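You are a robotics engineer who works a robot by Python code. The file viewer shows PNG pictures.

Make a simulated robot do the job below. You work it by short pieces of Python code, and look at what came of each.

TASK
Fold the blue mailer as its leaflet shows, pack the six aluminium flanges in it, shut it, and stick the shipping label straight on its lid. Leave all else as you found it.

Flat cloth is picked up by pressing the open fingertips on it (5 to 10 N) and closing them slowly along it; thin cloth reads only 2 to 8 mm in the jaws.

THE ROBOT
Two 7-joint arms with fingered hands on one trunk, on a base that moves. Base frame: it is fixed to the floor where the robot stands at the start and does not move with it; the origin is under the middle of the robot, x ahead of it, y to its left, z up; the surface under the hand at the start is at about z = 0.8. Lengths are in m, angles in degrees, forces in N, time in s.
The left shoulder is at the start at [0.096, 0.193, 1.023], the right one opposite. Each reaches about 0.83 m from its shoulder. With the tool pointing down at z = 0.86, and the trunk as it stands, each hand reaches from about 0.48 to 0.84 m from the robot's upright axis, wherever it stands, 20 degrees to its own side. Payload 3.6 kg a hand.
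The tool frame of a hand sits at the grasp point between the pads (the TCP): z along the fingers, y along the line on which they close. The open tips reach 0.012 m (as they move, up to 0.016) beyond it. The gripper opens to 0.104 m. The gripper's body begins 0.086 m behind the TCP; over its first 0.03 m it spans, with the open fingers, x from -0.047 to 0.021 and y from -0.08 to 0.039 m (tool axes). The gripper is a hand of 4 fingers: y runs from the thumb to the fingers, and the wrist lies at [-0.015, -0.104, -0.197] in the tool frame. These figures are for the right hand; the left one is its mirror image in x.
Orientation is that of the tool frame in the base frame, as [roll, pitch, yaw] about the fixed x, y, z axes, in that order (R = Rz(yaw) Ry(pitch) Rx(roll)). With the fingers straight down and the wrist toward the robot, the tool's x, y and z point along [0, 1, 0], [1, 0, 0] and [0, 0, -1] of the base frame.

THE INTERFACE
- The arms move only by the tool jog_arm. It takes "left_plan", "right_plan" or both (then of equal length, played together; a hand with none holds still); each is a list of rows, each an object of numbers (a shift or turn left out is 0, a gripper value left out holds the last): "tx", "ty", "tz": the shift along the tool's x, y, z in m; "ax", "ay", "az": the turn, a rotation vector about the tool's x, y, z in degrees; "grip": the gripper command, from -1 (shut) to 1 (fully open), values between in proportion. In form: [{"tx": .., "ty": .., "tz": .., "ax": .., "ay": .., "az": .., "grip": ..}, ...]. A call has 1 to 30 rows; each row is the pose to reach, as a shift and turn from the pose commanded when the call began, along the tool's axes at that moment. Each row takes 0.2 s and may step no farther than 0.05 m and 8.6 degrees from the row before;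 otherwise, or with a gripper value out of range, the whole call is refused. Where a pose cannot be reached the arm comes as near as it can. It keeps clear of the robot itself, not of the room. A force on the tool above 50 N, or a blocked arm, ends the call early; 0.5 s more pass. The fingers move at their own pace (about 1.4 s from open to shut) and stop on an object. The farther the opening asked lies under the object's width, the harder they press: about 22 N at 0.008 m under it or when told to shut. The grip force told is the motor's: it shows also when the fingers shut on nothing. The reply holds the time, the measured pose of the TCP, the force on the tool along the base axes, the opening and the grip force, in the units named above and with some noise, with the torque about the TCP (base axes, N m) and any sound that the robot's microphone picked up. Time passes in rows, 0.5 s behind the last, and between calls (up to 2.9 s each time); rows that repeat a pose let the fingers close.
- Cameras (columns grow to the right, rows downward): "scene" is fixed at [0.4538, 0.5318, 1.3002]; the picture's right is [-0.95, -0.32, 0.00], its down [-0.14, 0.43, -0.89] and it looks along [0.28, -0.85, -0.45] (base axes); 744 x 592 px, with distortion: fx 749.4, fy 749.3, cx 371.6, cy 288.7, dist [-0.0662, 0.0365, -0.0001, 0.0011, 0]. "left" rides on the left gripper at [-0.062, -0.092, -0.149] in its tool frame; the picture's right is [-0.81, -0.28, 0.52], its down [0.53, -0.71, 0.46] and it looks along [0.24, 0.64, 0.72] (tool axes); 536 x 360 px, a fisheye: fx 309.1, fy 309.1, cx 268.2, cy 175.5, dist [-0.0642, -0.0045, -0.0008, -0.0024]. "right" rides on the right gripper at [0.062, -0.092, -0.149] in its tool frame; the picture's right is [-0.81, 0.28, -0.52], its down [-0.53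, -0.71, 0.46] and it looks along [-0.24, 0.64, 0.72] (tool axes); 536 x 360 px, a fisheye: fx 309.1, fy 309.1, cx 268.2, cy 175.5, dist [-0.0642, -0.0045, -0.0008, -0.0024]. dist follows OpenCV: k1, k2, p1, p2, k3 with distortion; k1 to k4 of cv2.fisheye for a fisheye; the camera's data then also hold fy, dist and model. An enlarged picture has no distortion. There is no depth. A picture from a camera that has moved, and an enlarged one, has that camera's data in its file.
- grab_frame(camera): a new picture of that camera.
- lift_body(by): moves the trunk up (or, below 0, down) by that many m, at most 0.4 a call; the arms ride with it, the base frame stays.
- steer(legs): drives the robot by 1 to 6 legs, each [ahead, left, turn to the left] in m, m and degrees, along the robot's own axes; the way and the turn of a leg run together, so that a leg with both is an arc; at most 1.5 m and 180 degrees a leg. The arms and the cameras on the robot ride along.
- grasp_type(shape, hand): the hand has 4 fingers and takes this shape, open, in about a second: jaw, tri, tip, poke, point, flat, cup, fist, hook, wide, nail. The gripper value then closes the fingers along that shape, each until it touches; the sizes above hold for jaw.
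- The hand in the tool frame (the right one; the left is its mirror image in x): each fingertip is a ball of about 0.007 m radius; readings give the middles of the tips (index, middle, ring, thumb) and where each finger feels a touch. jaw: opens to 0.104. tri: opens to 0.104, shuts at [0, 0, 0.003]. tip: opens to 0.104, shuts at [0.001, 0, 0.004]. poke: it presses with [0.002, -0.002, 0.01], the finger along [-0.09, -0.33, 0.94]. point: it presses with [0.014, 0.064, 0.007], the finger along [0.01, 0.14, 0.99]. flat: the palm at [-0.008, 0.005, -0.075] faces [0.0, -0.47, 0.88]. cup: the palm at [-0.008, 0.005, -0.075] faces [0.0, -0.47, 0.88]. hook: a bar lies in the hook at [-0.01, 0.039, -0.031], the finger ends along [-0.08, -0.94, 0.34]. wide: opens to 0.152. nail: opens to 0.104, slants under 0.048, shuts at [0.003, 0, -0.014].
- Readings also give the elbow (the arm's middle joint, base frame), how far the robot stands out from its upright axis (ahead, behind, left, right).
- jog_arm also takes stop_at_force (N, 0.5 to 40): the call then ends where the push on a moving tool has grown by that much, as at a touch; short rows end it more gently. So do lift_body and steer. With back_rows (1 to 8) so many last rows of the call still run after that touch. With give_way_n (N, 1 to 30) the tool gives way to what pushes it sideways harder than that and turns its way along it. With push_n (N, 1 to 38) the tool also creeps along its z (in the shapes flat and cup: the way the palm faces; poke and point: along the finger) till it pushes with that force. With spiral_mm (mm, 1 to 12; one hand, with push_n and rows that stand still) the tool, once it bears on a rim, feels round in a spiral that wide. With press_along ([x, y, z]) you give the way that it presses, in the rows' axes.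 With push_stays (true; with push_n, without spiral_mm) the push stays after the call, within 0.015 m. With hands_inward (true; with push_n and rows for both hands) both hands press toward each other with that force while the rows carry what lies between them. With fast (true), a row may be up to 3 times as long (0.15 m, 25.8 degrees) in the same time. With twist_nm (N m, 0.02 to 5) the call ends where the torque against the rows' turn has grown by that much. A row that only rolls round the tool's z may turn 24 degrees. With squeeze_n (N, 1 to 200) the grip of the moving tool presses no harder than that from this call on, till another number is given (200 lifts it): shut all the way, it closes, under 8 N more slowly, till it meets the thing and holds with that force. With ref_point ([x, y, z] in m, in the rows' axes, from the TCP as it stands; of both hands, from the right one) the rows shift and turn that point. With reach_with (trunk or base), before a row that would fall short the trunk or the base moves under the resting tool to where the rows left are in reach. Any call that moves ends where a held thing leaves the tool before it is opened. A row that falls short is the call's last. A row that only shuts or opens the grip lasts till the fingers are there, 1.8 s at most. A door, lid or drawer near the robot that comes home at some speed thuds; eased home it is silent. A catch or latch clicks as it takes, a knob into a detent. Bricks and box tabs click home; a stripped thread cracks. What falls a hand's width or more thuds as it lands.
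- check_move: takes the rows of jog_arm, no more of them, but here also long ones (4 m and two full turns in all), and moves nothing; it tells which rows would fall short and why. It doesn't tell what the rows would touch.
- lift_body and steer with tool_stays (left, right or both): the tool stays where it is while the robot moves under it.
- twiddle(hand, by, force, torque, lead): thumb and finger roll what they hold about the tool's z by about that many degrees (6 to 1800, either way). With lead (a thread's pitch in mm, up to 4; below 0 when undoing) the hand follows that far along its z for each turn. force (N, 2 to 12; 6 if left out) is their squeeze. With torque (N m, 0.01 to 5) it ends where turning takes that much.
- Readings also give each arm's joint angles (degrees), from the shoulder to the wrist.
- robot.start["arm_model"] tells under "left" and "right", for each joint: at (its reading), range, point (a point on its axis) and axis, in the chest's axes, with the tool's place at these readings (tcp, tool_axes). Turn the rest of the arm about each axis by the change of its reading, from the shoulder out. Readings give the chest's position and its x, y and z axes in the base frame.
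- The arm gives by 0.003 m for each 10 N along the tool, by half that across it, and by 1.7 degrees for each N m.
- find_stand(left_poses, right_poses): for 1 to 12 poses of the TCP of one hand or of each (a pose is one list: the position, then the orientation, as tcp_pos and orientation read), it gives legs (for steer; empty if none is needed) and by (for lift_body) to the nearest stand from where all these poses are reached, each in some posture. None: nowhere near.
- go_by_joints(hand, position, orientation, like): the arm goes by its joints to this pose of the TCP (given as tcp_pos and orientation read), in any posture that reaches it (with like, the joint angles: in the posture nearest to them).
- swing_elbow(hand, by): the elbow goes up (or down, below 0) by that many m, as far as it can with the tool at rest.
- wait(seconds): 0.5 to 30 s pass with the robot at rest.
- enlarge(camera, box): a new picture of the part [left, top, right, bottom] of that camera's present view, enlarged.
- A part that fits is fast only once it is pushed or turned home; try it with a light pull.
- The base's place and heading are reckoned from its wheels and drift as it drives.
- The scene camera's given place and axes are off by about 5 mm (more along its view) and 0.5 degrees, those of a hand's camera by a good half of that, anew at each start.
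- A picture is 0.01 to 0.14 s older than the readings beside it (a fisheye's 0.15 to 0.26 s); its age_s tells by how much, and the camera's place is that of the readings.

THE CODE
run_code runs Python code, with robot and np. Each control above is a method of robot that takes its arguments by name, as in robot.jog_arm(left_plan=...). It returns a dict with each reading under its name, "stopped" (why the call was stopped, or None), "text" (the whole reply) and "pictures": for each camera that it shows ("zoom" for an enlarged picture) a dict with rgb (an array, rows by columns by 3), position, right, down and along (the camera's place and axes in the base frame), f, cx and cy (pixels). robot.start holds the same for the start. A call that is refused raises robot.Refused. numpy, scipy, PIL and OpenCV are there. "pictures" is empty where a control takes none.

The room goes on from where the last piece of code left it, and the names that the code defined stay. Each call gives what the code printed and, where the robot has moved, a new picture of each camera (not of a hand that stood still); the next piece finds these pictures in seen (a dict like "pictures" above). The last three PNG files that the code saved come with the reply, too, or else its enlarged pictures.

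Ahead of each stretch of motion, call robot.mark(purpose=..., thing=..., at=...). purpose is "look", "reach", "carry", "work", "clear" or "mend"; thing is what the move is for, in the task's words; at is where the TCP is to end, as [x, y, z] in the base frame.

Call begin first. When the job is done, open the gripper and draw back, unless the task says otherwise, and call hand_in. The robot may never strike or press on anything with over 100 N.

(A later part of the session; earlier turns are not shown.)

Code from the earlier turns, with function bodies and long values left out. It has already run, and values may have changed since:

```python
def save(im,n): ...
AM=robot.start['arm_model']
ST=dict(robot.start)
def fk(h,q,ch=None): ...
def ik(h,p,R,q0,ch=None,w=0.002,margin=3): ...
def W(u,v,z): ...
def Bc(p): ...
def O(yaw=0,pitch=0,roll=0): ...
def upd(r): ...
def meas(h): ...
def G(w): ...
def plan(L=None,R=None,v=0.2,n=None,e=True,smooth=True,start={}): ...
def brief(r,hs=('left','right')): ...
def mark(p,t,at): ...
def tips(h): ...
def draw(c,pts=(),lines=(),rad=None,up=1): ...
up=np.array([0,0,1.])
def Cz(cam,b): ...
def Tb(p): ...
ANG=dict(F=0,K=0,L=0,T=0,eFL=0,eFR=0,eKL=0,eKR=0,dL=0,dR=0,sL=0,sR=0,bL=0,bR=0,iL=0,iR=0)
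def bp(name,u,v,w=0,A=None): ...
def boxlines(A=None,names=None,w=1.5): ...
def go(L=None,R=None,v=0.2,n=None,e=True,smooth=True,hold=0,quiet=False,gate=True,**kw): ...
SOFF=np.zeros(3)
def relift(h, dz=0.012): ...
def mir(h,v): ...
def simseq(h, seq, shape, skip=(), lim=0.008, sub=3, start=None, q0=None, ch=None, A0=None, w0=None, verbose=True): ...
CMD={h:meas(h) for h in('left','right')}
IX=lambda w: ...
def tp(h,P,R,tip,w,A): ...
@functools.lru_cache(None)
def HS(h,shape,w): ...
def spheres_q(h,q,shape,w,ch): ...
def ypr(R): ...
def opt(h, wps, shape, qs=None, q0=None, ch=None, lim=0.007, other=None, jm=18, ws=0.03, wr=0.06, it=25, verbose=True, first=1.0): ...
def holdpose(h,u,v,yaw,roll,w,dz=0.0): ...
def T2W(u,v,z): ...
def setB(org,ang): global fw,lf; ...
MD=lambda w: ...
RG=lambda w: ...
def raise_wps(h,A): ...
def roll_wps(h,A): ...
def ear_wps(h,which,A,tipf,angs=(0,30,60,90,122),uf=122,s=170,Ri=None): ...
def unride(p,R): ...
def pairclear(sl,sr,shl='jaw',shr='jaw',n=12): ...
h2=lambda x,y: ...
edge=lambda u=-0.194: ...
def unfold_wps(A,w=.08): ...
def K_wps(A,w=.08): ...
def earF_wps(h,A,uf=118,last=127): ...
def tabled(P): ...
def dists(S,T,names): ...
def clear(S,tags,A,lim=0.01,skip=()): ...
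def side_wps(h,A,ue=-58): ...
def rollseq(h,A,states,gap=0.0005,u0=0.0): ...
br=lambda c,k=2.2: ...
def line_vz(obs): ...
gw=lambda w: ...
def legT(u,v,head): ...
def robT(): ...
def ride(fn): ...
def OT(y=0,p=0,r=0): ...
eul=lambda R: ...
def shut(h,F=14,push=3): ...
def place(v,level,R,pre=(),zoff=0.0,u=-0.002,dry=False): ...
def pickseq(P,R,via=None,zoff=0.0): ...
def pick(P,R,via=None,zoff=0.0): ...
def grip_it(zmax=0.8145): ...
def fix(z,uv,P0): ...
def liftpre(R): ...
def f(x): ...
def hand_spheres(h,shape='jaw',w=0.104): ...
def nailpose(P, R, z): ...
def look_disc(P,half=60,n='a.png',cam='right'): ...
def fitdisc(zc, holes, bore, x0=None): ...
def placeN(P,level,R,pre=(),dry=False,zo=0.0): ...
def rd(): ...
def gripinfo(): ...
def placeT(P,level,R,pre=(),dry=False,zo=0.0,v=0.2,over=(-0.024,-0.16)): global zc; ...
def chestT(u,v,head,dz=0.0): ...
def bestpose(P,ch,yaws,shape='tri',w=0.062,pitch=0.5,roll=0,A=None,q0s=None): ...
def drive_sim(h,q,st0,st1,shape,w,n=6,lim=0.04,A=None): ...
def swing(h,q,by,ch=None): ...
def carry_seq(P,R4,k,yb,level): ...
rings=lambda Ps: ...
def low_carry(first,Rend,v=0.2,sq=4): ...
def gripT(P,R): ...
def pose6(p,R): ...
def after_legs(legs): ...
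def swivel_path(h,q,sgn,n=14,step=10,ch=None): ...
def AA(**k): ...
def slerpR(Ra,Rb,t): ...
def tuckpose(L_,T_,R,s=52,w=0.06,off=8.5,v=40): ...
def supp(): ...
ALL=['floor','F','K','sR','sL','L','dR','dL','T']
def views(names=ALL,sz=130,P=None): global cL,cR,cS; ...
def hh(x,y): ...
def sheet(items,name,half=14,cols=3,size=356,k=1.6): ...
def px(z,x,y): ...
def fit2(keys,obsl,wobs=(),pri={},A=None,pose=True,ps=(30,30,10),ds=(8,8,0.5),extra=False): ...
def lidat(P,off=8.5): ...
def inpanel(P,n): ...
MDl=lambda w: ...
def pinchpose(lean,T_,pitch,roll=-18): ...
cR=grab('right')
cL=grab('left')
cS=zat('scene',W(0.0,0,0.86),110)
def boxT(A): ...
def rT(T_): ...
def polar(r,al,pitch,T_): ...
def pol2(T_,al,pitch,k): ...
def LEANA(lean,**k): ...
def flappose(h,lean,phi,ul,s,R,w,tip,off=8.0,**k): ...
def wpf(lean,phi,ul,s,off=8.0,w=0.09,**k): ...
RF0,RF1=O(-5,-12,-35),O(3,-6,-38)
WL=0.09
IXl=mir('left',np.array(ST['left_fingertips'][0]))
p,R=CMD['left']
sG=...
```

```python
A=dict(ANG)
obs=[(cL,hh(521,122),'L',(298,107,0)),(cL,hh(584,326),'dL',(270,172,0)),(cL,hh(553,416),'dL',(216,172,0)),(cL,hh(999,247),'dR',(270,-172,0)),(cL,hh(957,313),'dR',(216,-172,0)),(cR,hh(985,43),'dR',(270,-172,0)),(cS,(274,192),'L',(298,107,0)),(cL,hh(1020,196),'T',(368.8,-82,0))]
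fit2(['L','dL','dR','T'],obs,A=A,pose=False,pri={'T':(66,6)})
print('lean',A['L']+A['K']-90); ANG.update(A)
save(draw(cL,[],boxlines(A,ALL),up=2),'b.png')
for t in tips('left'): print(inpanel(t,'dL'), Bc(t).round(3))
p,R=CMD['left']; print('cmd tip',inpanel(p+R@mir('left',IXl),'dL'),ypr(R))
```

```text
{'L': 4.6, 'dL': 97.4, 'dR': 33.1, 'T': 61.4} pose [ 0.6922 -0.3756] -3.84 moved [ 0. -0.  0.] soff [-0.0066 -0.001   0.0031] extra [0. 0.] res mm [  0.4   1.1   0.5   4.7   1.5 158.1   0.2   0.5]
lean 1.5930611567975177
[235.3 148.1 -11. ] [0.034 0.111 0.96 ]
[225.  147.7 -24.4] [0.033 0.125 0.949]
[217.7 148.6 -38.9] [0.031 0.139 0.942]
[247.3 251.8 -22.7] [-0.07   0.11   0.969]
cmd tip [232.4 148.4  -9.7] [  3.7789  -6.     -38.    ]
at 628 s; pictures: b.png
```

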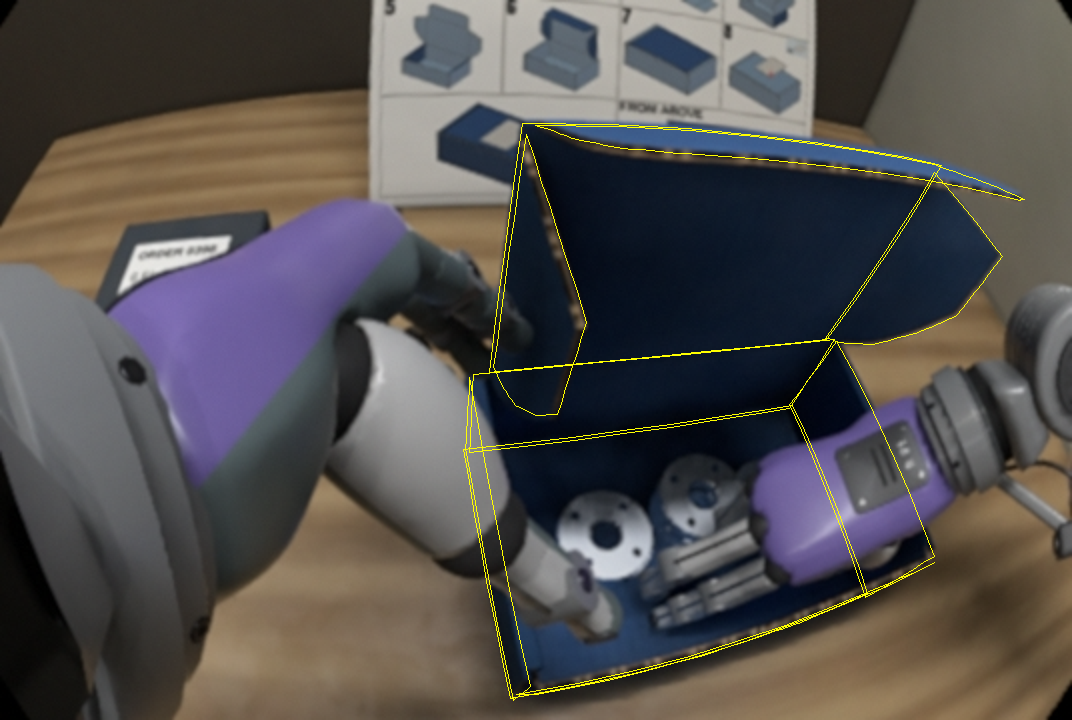

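```python
ANG['T']=62
RL=O(4,-6,-36); RR=O(-4,-6,36); WR=0.09
Arest=LEANA(-3,dL=62,dR=33,K=85); Arest['L']=-3+90-85
def fp2(h,lean,phL,phR,ul,s,off=9.5,R=None,K=86):
    pn='dL' if h=='left' else 'dR'; sg=1 if h=='left' else -1; A=AA(K=K,L=lean+90-K,dL=phL,dR=phR); R=(RL if h=='left' else RR) if R is None else R
    return (bp(pn,151.5+ul,sg*(106+s),-off,A)-R@mir(h,IXl),R,0.09,A)
sL0=[fp2('left',-1,80,33,82,42),fp2('left',-3,62,33,86,42,off=12),fp2('left',-3,62,33,103,38,off=13)]
simseq('left',sL0,'jaw')
pr,Rr=meas('right')
sR0=[(W(-0.050,-0.030,0.86),O(87,2,0),.104,Arest),(W(-0.056,-0.05,0.915),O(80,0,-4),.1,Arest),(W(-0.06,-0.15,0.95),O(40,-3,10),.095,Arest),(W(-0.03,-0.205,0.975),O(8,-6,28),.09,Arest),(W(0.012,-0.19,0.982),RR,.09,Arest),fp2('right',-3,62,33,103,42,off=15)]
for x in sR0: print(Bc(x[0]).round(3))
q,_,_=simseq('right',sR0,'tri',A0=Arest,lim=0.012)
stA=[(-2,65,36,42,38),(2,76,50,39,36),(3,90,68,36,34),(2,93,81,34,34),(2,93,93,34,34)]
sRA=[fp2('right',l,a,b,104,sr) for l,a,b,sr,sl in stA]; sLA=[fp2('left',l,a,b,104,sl) for l,a,b,sr,sl in stA]
stB=[(l,104-2*l/58) for l in(10,20,30,40,50,58)]
sRB=[fp2('right',l,93,93,ul,34) for l,ul in stB]; sLB=[fp2('left',l,93,93,ul,34) for l,ul in stB]
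q2,_,_=simseq('right',sRA,'tri',start=sR0[-1][:2],q0=q,A0=Arest); q3,_,_=simseq('right',sRB,'tri',start=sRA[-1][:2],q0=q2,A0=sRA[-1][3])
ql,_,_=simseq('left',sL0+sLA,'jaw'); ql3,_,_=simseq('left',sLB,'jaw',start=sLA[-1][:2],q0=ql,A0=sLA[-1][3])
print(Bc(sRB[-1][0]),Bc(sLB[-1][0]))
print(robot.check_move(**plan(R=[x[:2] for x in sR0],v=0.15,start=CMD))['text'])
```

```text
left ikerr 0.0000 [118, 46, -84, 122, 59, -61, 103] {'index/dL': (1, 0.3)}
[-0.05 -0.03  0.86]
[-0.056 -0.05   0.915]
[-0.06 -0.15  0.95]
[-0.03  -0.205  0.975]
[ 0.012 -0.19   0.982]
[ 0.025 -0.153  0.987]
right ikerr 0.0000 [86, 75, -45, 101, 97, -59, 36] {'thumb/bR': (11, 1.3), 'thumb/iR': (11, 1.3), 'index/dR': (6, 6.0)}
right ikerr 0.0000 [83, 79, -45, 113, 94, -55, 46] {'index/dR': (-1, 3.0)}
right ikerr 0.0000 [72, 94, -56, 125, 91, -32, 45] {'index/dR': (-1, 0.3)}
left ikerr 0.0000 [118, 43, -84, 125, 57, -64, 108] {'index/dL': (1, 0.3)}
left ikerr 0.0000 [107, 44, -90, 137, 36, -68, 121] {'index/dL': (1, 0.3)}
[-0.0767 -0.1169  0.9071] [-0.0767  0.1169  0.9071]
every row is in reach
right fingertips at the last pose, as now bent (base frame): [[0.767, -0.525, 0.975], [0.765, -0.539, 0.963], [0.698, -0.578, 1.011], [0.651, -0.518, 0.985]]
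at 630 s; pictures: scene
```

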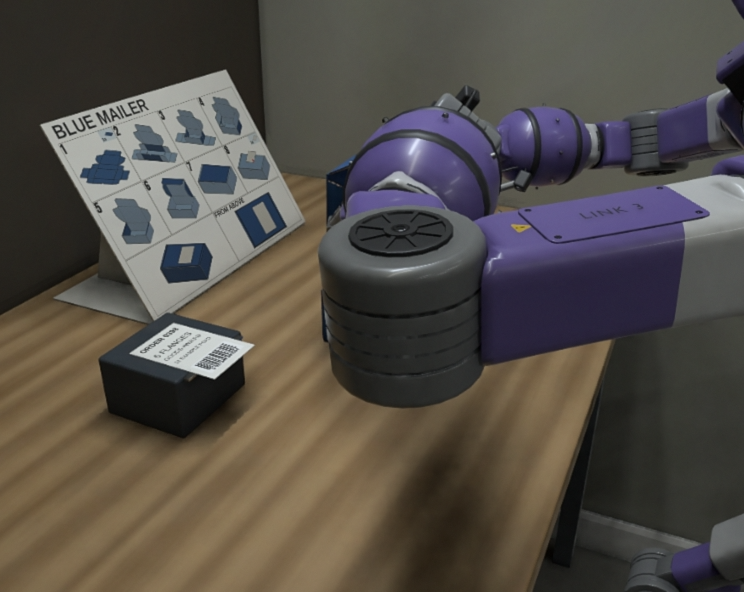

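```python
print(np.array(AM['left']['range']).tolist()); print(np.array(AM['right']['range']).tolist())
print(ST['chest position'],ST['robot x, y, heading'])
```

```text
[[-66.0, 170.0], [-23.0, 147.0], [-147.0, 147.0], [2.0, 144.0], [-164.0, 164.0], [-115.0, 115.0], [-172.0, 172.0]]
[[-66.0, 170.0], [-23.0, 147.0], [-147.0, 147.0], [2.0, 144.0], [-164.0, 164.0], [-115.0, 115.0], [-172.0, 172.0]]
[0.2589, -0.201, 1.1411] [0.2008, -0.1971, -5.4]
at 630 s; pictures: none, as the robot has not moved
```

```python
print(robT())
qR=np.array(ST['right_joint angles'],float); qL=np.array(ST['left_joint angles'],float)
for du in(0,-0.06):
    ch=chestT(robT()[0]+du,robT()[1],0)
    for yaw,pt,rl in[(4,-6,36),(4,0,30),(0,0,25),(10,0,25),(4,6,30)]:
        out=[]
        for h,sg,q0 in(('left',1,qL),('right',-1,qR)):
            R=O(sg*yaw,pt,-sg*rl); q=q0
            for l,by in((2,0),(58,0)):
                x=fp2(h,l,93,93,104,34,R=R); q,e,_=ik(h,x[0],R,q,ch)
                if l==2: q=swing(h,q,-0.06,ch)
                out.append((q.round(0).astype(int).tolist(),Tb(fk(h,q,ch)[2][3]).round(2).tolist()))
        print(du,(yaw,pt,rl)); print('   L',out[:2]); print('   R',out[2:])
```

```text
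(array([-0.426,  0.078]), np.float64(-0.1))
Traceback (most recent call last):
  File "code285", line 4, in <module>
    ch=chestT(robT()[0]+du,robT()[1],0)
  File "code208", line 5, in chestT
    return T2W(u,v,0)+rz(a)@p, rz(a)@R
           ~~~^^^^^^^
  File "code111", line 3, in T2W
    def T2W(u,v,z): return np.r_[B0['org'],0]+rz(B0['ang'])@np.array([u,v,z])
                                                            ~~~~~~~~^^^^^^^^^
ValueError: setting an array element with a sequence. The requested array has an inhomogeneous shape after 1 dimensions. The detected shape was (3,) + inhomogeneous part.
at 630 s; pictures: none, as the robot has not moved
```

```python
for du in(0,-0.06):
    ch=chestT(robT()[0][0]+du,robT()[0][1],0)
    print(ch[0].round(3))
    for yaw,pt,rl in[(4,-6,36),(4,0,30),(0,0,25),(10,0,25),(4,6,30)]:
        out=[]
        for h,sg,q0 in(('left',1,qL),('right',-1,qR)):
            R=O(sg*yaw,pt,-sg*rl); q=q0
            for l,by in((2,0),(58,0)):
                x=fp2(h,l,93,93,104,34,R=R); q,e,_=ik(h,x[0],R,q,ch)
                if l==2: q=swing(h,q,-0.06,ch)
                out.append((q.round(0).astype(int).tolist(),Tb(fk(h,q,ch)[2][3]).round(2).tolist()))
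        print(du,(yaw,pt,rl)); print('   L',out[:2]); print('   R',out[2:])
```

```text
[ 0.26  -0.205  1.139]
0 (4, -6, 36)
   L [([103, 40, -66, 125, 54, -75, 100], [-0.1, 0.45, 1.06]), ([90, 43, -72, 138, 36, -76, 109], [-0.13, 0.46, 1.01])]
   R [([61, 68, -13, 114, 86, -69, 47], [-0.26, -0.4, 1.04]), ([52, 96, -37, 127, 91, -29, 47], [-0.33, -0.43, 1.15])]
0 (4, 0, 30)
   L [([105, 38, -69, 127, 48, -80, 100], [-0.09, 0.44, 1.07]), ([93, 40, -77, 140, 30, -83, 109], [-0.12, 0.45, 1.02])]
   R [([57, 69, -12, 120, 78, -67, 48], [-0.27, -0.41, 1.04]), ([51, 98, -38, 132, 71, -27, 61], [-0.34, -0.43, 1.16])]
0 (0, 0, 25)
   L [([108, 37, -70, 125, 52, -81, 93], [-0.09, 0.43, 1.08]), ([96, 39, -78, 138, 35, -83, 104], [-0.11, 0.44, 1.03])]
   R [([62, 66, -13, 118, 77, -73, 42], [-0.26, -0.4, 1.03]), ([53, 96, -36, 131, 74, -33, 53], [-0.33, -0.43, 1.15])]
0 (10, 0, 25)
   L [([109, 32, -72, 126, 47, -90, 106], [-0.07, 0.41, 1.08]), ([99, 33, -82, 138, 31, -94, 116], [-0.09, 0.41, 1.03])]
   R [([61, 63, -12, 124, 66, -78, 56], [-0.25, -0.39, 1.02]), ([51, 94, -34, 137, 55, -40, 78], [-0.33, -0.43, 1.14])]
0 (4, 6, 30)
   L [([103, 38, -71, 130, 39, -80, 101], [-0.1, 0.44, 1.06]), ([92, 40, -81, 141, 20, -83, 110], [-0.12, 0.45, 1.01])]
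   R [([48, 74, -8, 123, 75, -56, 48], [-0.29, -0.42, 1.05]), ([52, 99, -45, 134, 50, -19, 76], [-0.34, -0.43, 1.17])]
[ 0.201 -0.2    1.139]
-0.06 (4, -6, 36)
   L [([103, 36, -65, 111, 56, -71, 90], [-0.15, 0.43, 1.06]), ([91, 41, -69, 126, 41, -70, 101], [-0.18, 0.45, 1.01])]
   R [([72, 54, -17, 101, 78, -78, 41], [-0.26, -0.36, 1.0]), ([42, 58, -1, 115, 76, -69, 40], [-0.35, -0.38, 0.97])]
-0.06 (4, 0, 30)
   L [([105, 35, -69, 114, 50, -74, 91], [-0.14, 0.42, 1.07]), ([94, 39, -74, 128, 34, -75, 101], [-0.17, 0.44, 1.02])]
   R [([69, 53, -15, 106, 70, -77, 40], [-0.27, -0.36, 1.0]), ([39, 55, 2, 120, 67, -69, 39], [-0.36, -0.37, 0.96])]
-0.06 (0, 0, 25)
   L [([108, 34, -69, 111, 53, -76, 84], [-0.14, 0.42, 1.08]), ([97, 38, -74, 126, 38, -76, 95], [-0.17, 0.44, 1.03])]
   R [([72, 52, -16, 105, 69, -82, 34], [-0.26, -0.36, 1.0]), ([43, 55, -1, 119, 67, -73, 34], [-0.34, -0.37, 0.96])]
-0.06 (10, 0, 25)
   L [([109, 30, -71, 113, 47, -84, 97], [-0.13, 0.4, 1.08]), ([99, 33, -78, 127, 34, -86, 108], [-0.15, 0.41, 1.03])]
   R [([69, 47, -12, 111, 58, -87, 46], [-0.25, -0.34, 0.98]), ([42, 49, 1, 126, 54, -80, 46], [-0.34, -0.35, 0.93])]
-0.06 (4, 6, 30)
   L [([104, 36, -70, 117, 41, -72, 93], [-0.15, 0.43, 1.06]), ([92, 39, -76, 130, 24, -75, 103], [-0.18, 0.44, 1.01])]
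   R [([63, 55, -12, 110, 68, -70, 39], [-0.29, -0.37, 0.99]), ([32, 54, 6, 123, 64, -62, 36], [-0.38, -0.37, 0.95])]
at 630 s; pictures: none, as the robot has not moved
```

```python
mark('clear','left dust flap of the blue mailer',sL0[-1][0])
r=go(L=[x[:2] for x in sL0],v=0.06)
relift('right')
mark('reach','right dust flap of the blue mailer',sR0[3][0])
pr,Rr=CMD['right']
r=go(R=[(pr+up*0.012,Rr,0.95)]+[(x[0],x[1],G(x[2])) for x in sR0[:4]],v=0.14)
ANG.update(Arest); views()
```

```text
L uvz [  7.4 138.1 987.8] ypr [  3.8  -5.7 -36.2] F [-0.2 -0.1 -0.3] w 0.0915 gf 0.1 q [119, 46, -84, 122, 59, -61, 103] elb [-0.18  0.54  1.13]
  t | 633.6 | right_still pressing with: 16 | right_touch: [-, [-0.0087, 0.0623, 0.0109], -, [0.0035, -0.0635, 0.0077]] | left joints allow a turn about the tool's z of: [40.0, -140.0]
R uvz [ -29.2 -204.   970.8] ypr [ 8.  -6.9 27.4] F [0.3 0.1 0.2] w 0.0874 gf 0.0 q [78, 82, -39, 100, 106, -66, 14] elb [-0.38 -0.36  1.1 ]
  t | 638.9 | right joints allow a turn about the tool's z of: [160.0, -90.0]
at 639 s; pictures: scene, right, left, a.png, b.png, c.png
```

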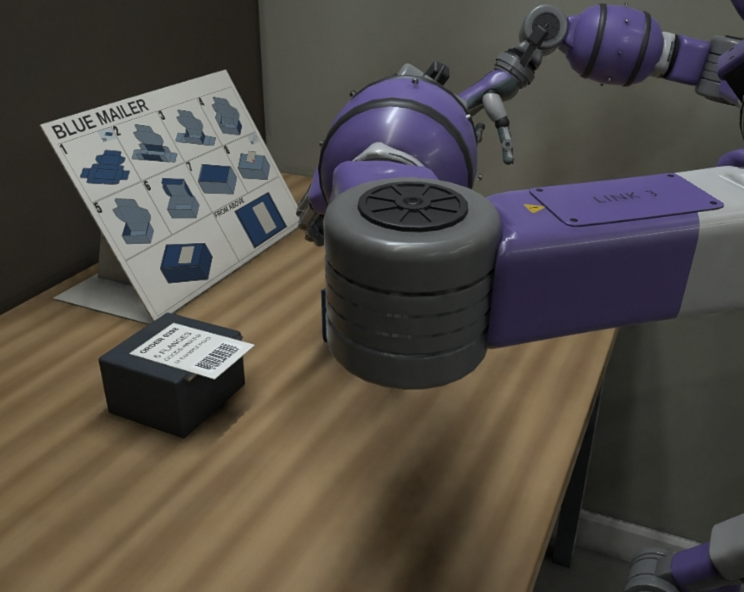

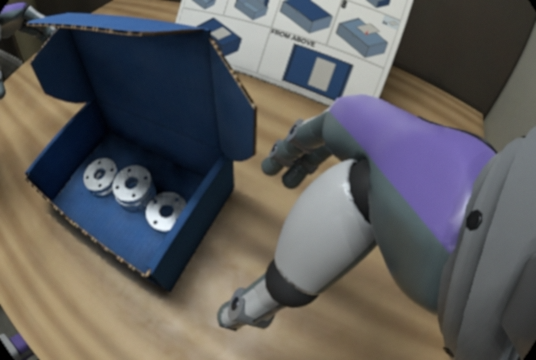

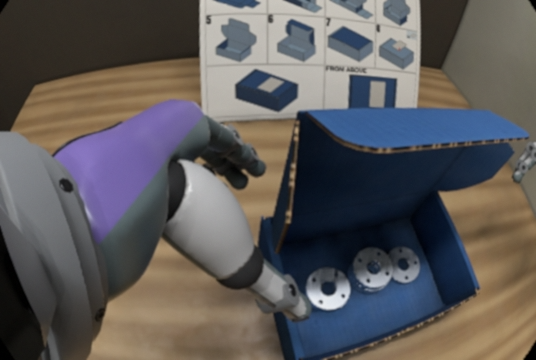

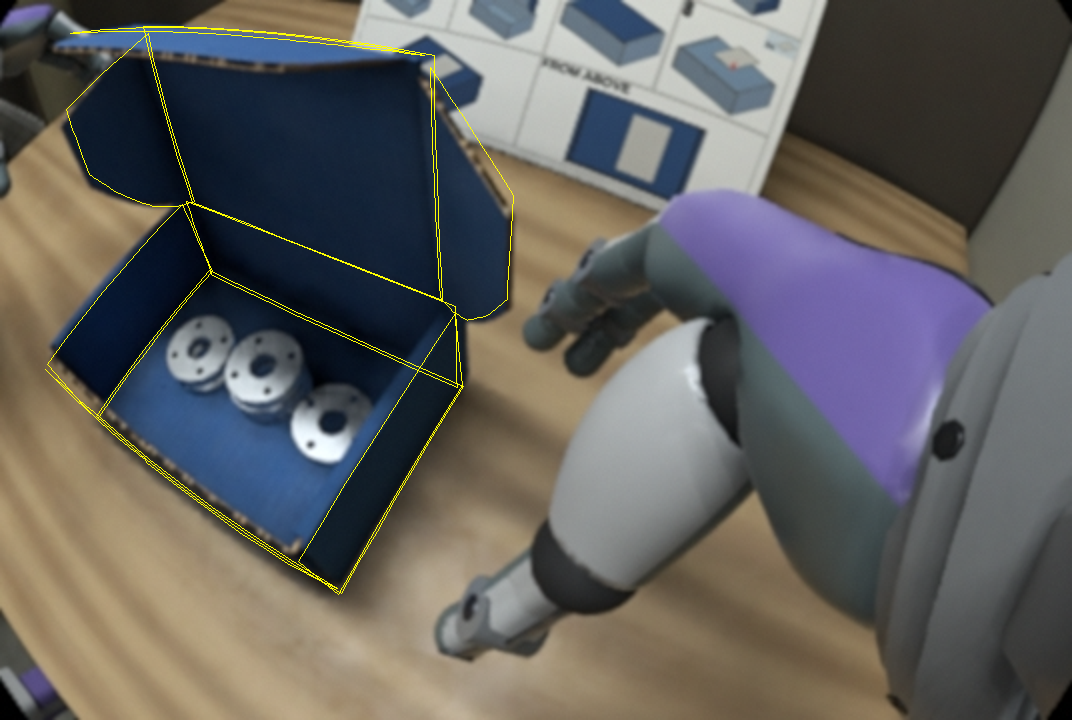

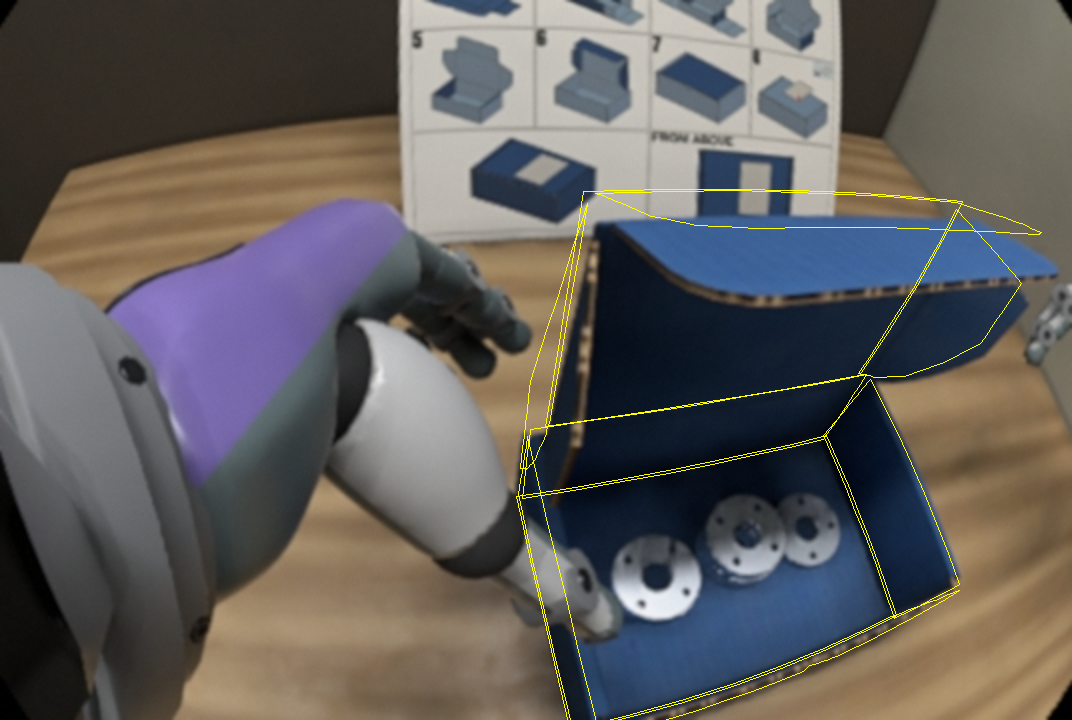

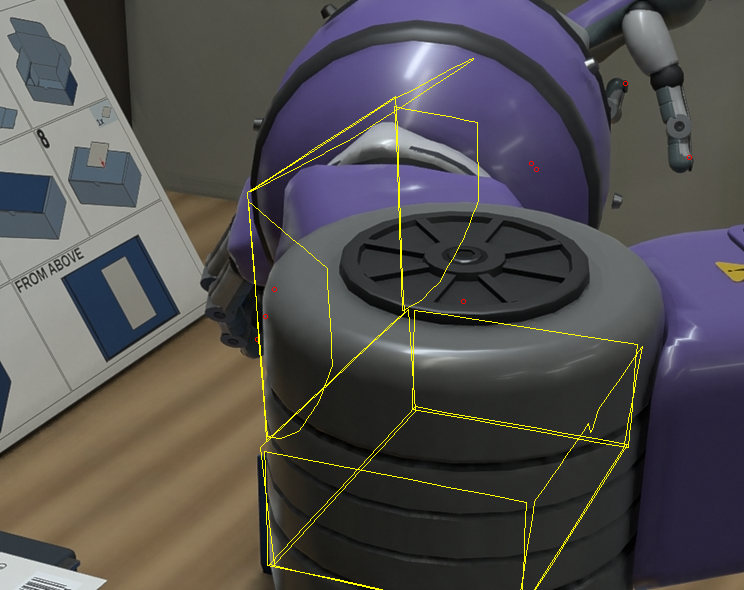

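```python
mark('reach','right dust flap of the blue mailer',CMD['right'][0])
r=upd(robot.steer(legs=[[-0.065,0,0]],tool_stays='both')); brief(r,['left','right']); print(robT())
for h in('left','right'): CMD[h]=meas(h)
SOFF[:]=(-0.008,-0.006,0.002)
views()
```

```text
L uvz [  8.4 138.1 987.4] ypr [  3.9  -5.8 -36.2] F [-0.4 -0.3 -0.3] w 0.0915 gf 0.0 q [120, 41, -85, 107, 65, -56, 92] elb [-0.23  0.52  1.12]
R uvz [ -29.4 -202.2  970.1] ypr [ 8.  -6.9 27.3] F [-1.1  0.8 -0.1] w 0.0874 gf 0.0 q [91, 68, -45, 85, 100, -73, 11] elb [-0.38 -0.33  1.08]
  t | 641.2
(array([-0.493,  0.078]), np.float64(-0.3))
at 641 s; pictures: scene, a.png, b.png, c.png
```

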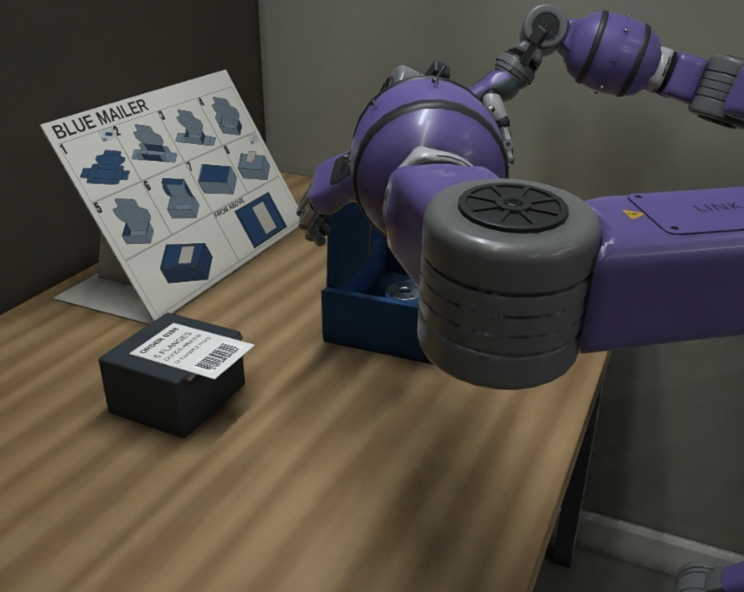

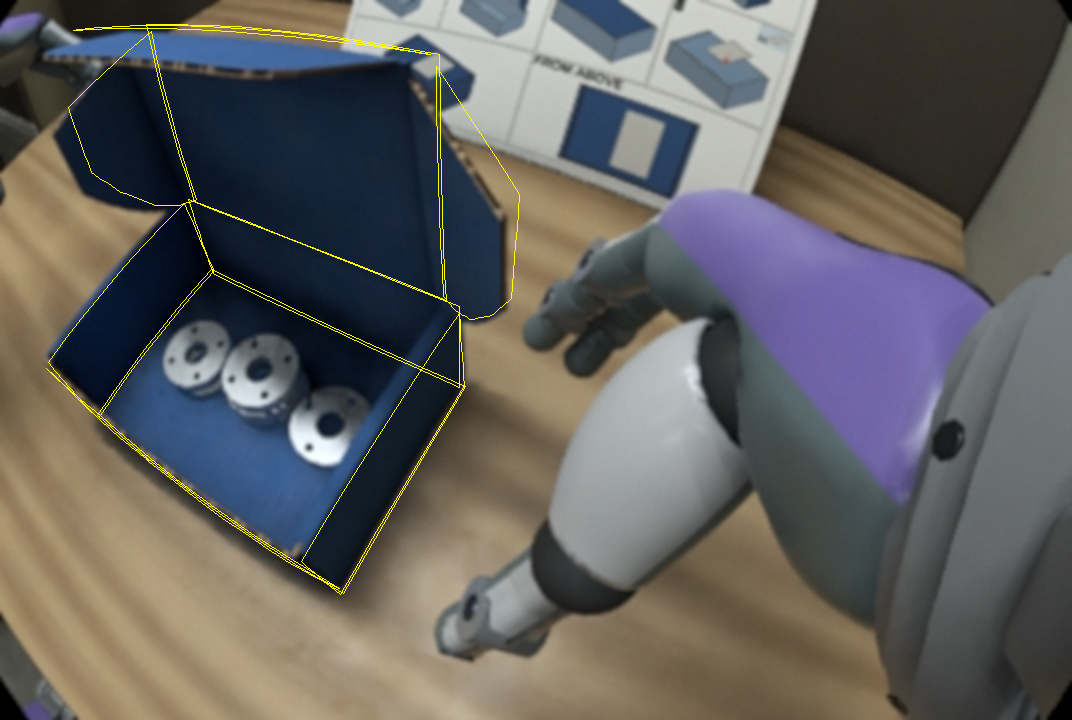

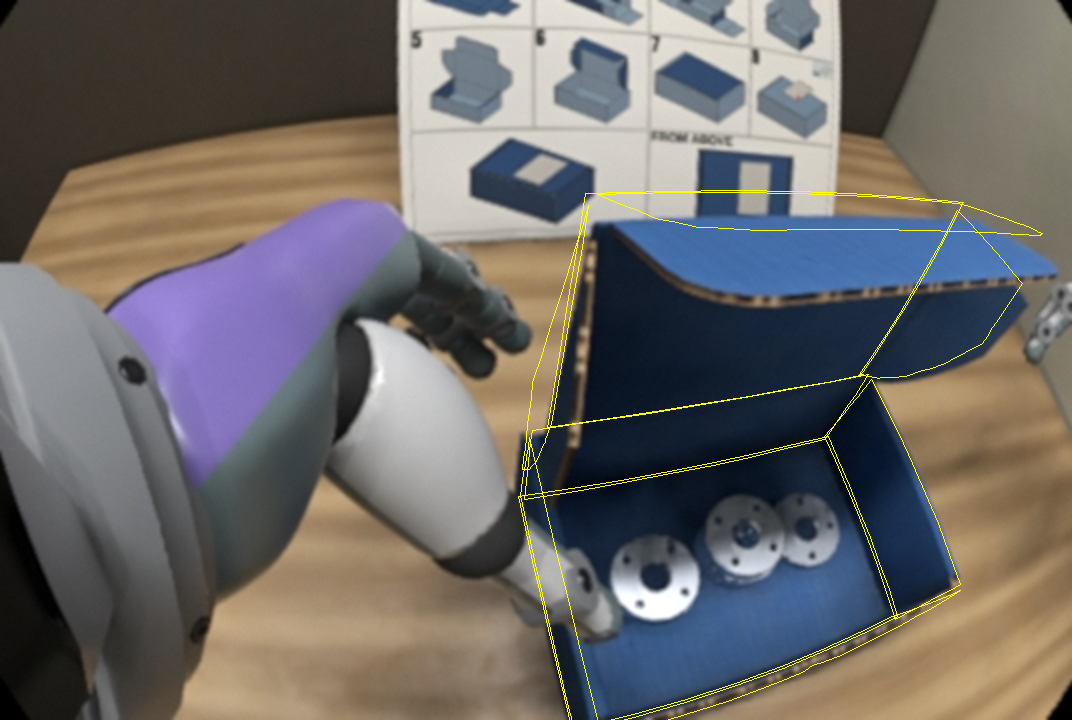

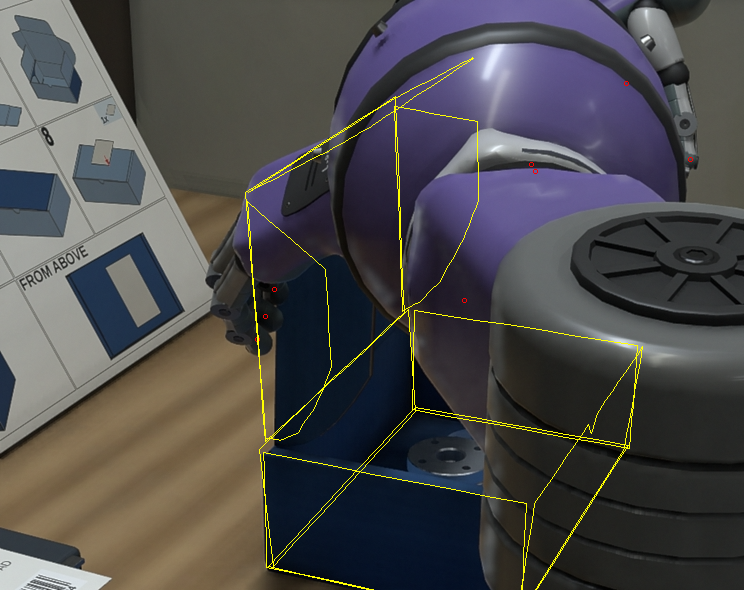

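```python
r=upd(robot.wait(seconds=0.5)); brief(r,['left','right'])
for h in('left','right'): print((Bc(meas(h)[0])-Bc(CMD[h][0])).round(4)); CMD[h]=meas(h)
zR1=Cz('right',[10,0,290,190]); zR2=Cz('right',[10,130,290,320]); zL1=Cz('left',[240,90,536,290])
save(draw(zR1,[],[],up=2),'a.png'); save(draw(zR2,[],[],up=2),'b.png'); save(draw(zL1,[],[],up=2),'c.png')
```

```text
L uvz [  8.4 138.1 987.2] ypr [  3.9  -5.8 -36.2] F [ 0.6  0.  -0.1] w 0.0915 gf 0.0 q [120, 41, -85, 107, 65, -56, 92] elb [-0.23  0.52  1.12]
R uvz [ -29.4 -202.2  969.9] ypr [ 8.  -6.9 27.3] F [-0.7 -0.2  0.6] w 0.0874 gf 0.1 q [91, 68, -45, 85, 100, -73, 11] elb [-0.38 -0.33  1.08]
  t | 641.7 | left_mean force: [0.06, -0.35, 0.0] | right_mean force: [-0.19, -0.45, 0.14]
[ 0.      0.     -0.0002]
[ 0.      0.     -0.0002]
at 642 s; pictures: scene, a.png, b.png, c.png
```

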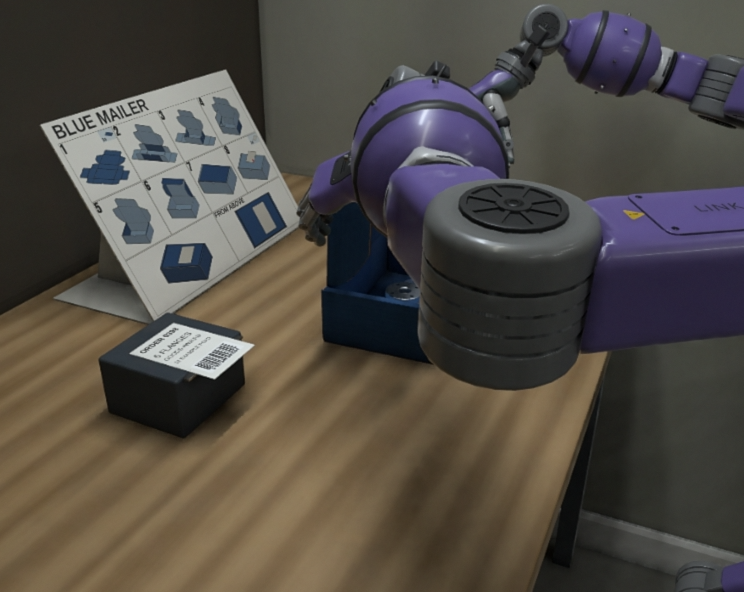

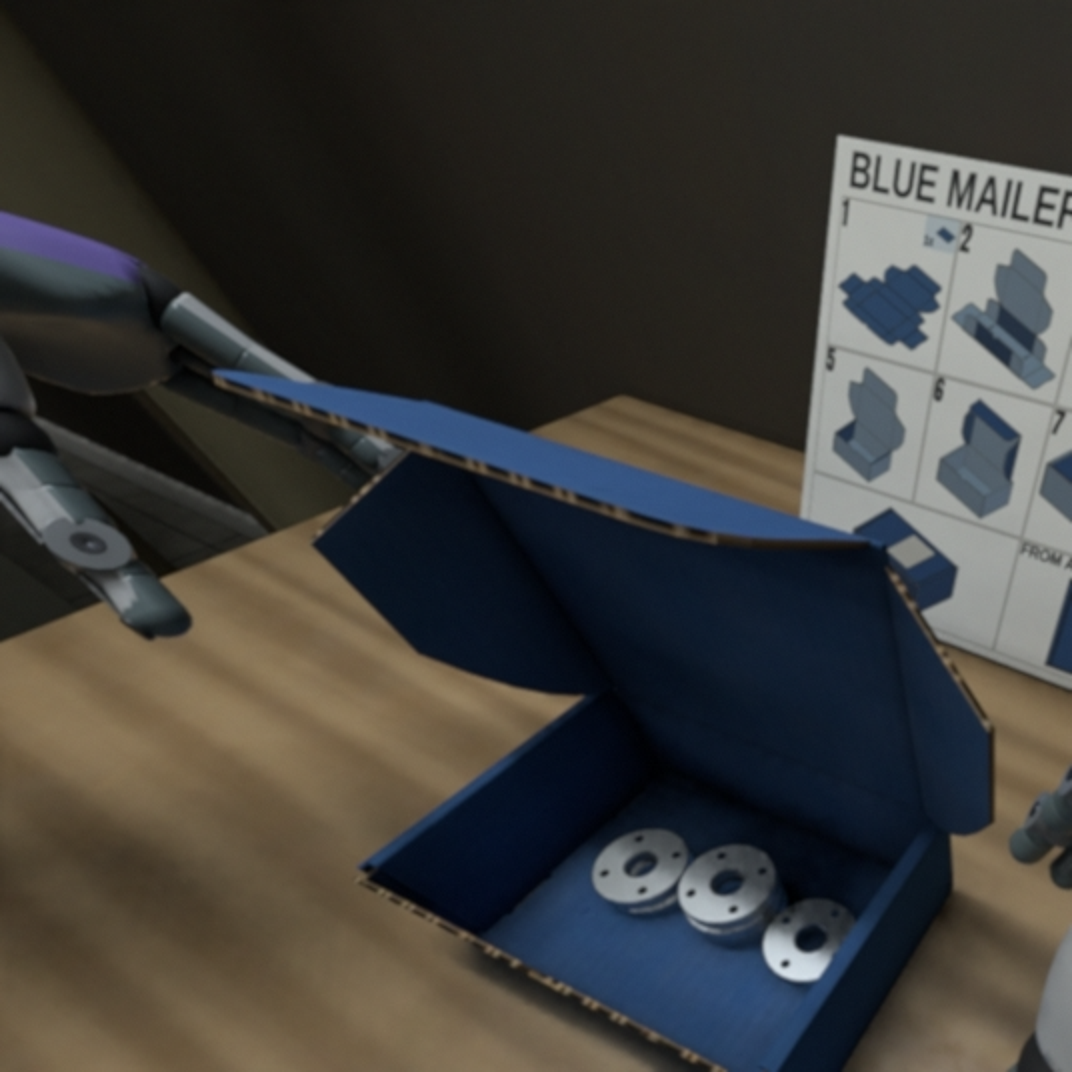

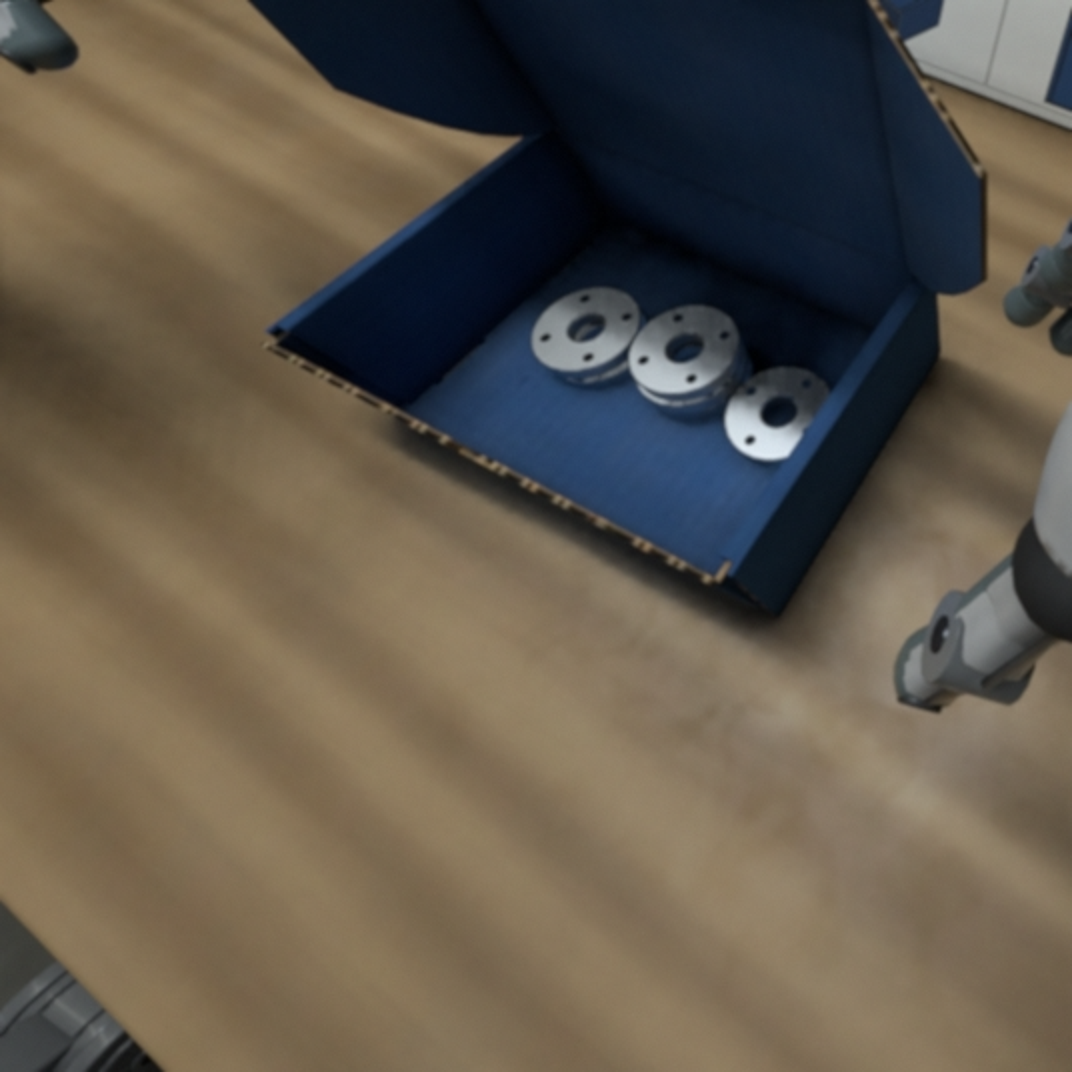

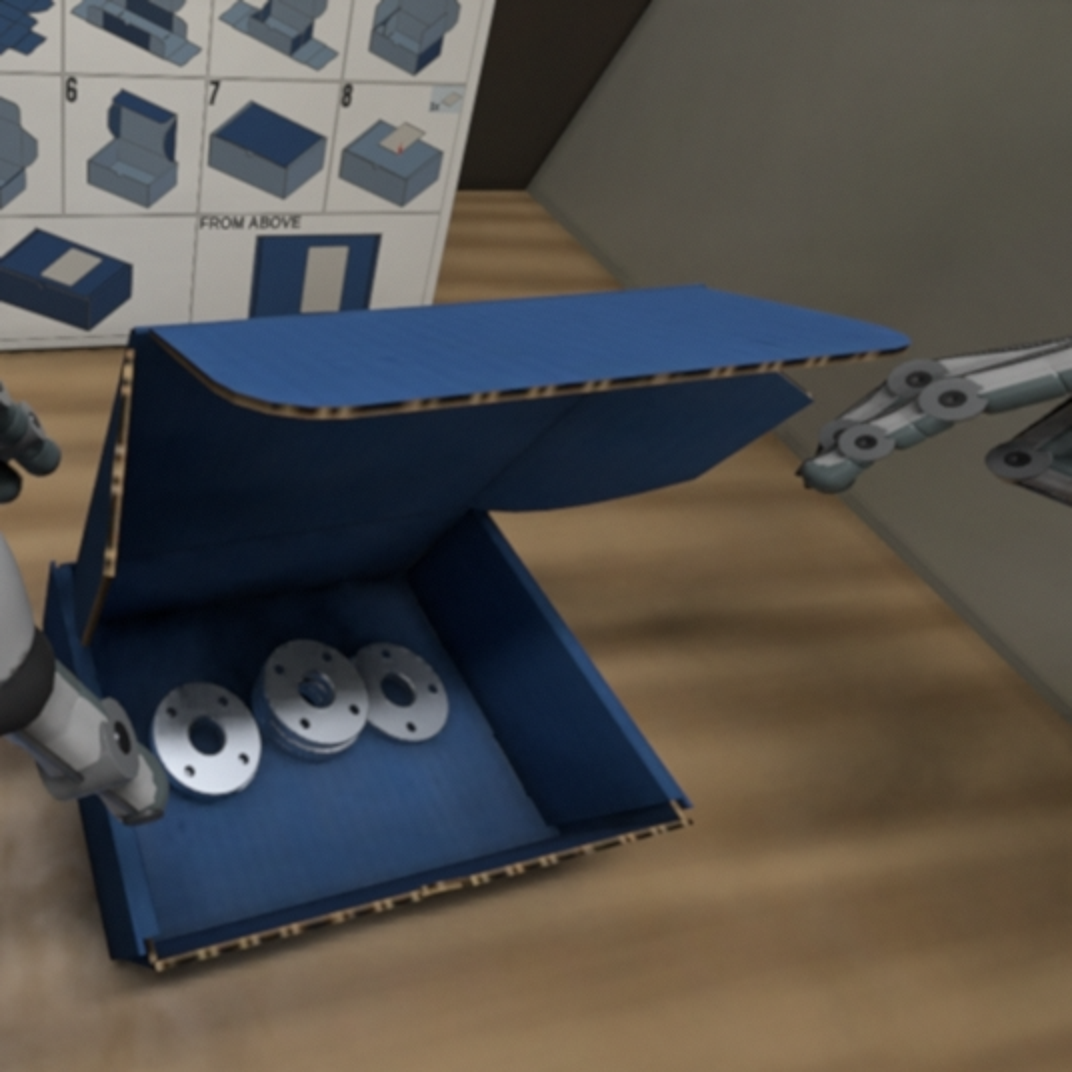

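```python
A=dict(ANG); A['dL']=78
obs=[(zR1,hh(427,402),'L',(298,107,-1.5)),(zR1,hh(884,548),'L',(298,-107,0)),(zR1,hh(316,541),'dL',(270,172,0)),(zR1,hh(420,653),'dL',(216,172,1)),(zR1,hh(990,728),'dR',(270,-172,0)),(zR1,hh(991,822),'dR',(216,-172,0)),(zR1,hh(712,540),'T',(368.8,-82,0)),
(zR2,hh(266,345),'F',(-151,115,0)),(zR2,hh(718,580),'F',(-151,-115,0)),(zR2,hh(779,615),'floor',(-76,-120,-1.5)),(zR2,hh(941,355),'floor',(76,-120,-1.5)),
(zL1,hh(135,331),'L',(298,107,-1)),(zL1,hh(703,287),'L',(298,-107,-1.5)),(zL1,hh(108,575),'dL',(270,172,0)),(zL1,hh(87,642),'dL',(216,172,0)),(zL1,hh(811,400),'dR',(270,-172,0)),(zL1,hh(700,476),'dR',(216,-172,1)),(zL1,hh(322,413),'T',(368.8,82,0)),(zL1,hh(158,968),'F',(-151,115,0)),(zL1,hh(688,822),'F',(-151,-115,0))]
fit2(['K','L','dL','dR','T','F','ext','kz'],obs,A=A,pri={'K':(86,3),'ext':(2.2,2),'kz':(-1.2,2)})
print('lean',A['L']+A['K']-90); ANG.update(A)
save(draw(zR1,list(tips('left'))+list(tips('right')),boxlines(A,ALL),up=2),'a.png'); save(draw(zL1,list(tips('left'))+list(tips('right')),boxlines(A,ALL),up=2),'b.png')
```

```text
{'K': 90.3, 'L': 2.5, 'dL': 74.2, 'dR': 31.6, 'T': 62.7, 'F': 85.2, 'ext': 2.8, 'kz': -0.6} pose [ 0.6966 -0.3738] -3.55 moved [4.4 1.8 0.3] soff [-0.008 -0.006  0.002] extra [0. 0.] res mm [ 1.9  1.   1.9  1.1  0.5  0.5 13.9  0.2  0.6  3.   3.   3.4  2.8  1.1  0.9  2.7  1.6  4.2  2.7  1. ]
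lean 2.7617928302148727
at 642 s; pictures: a.png, b.png
```

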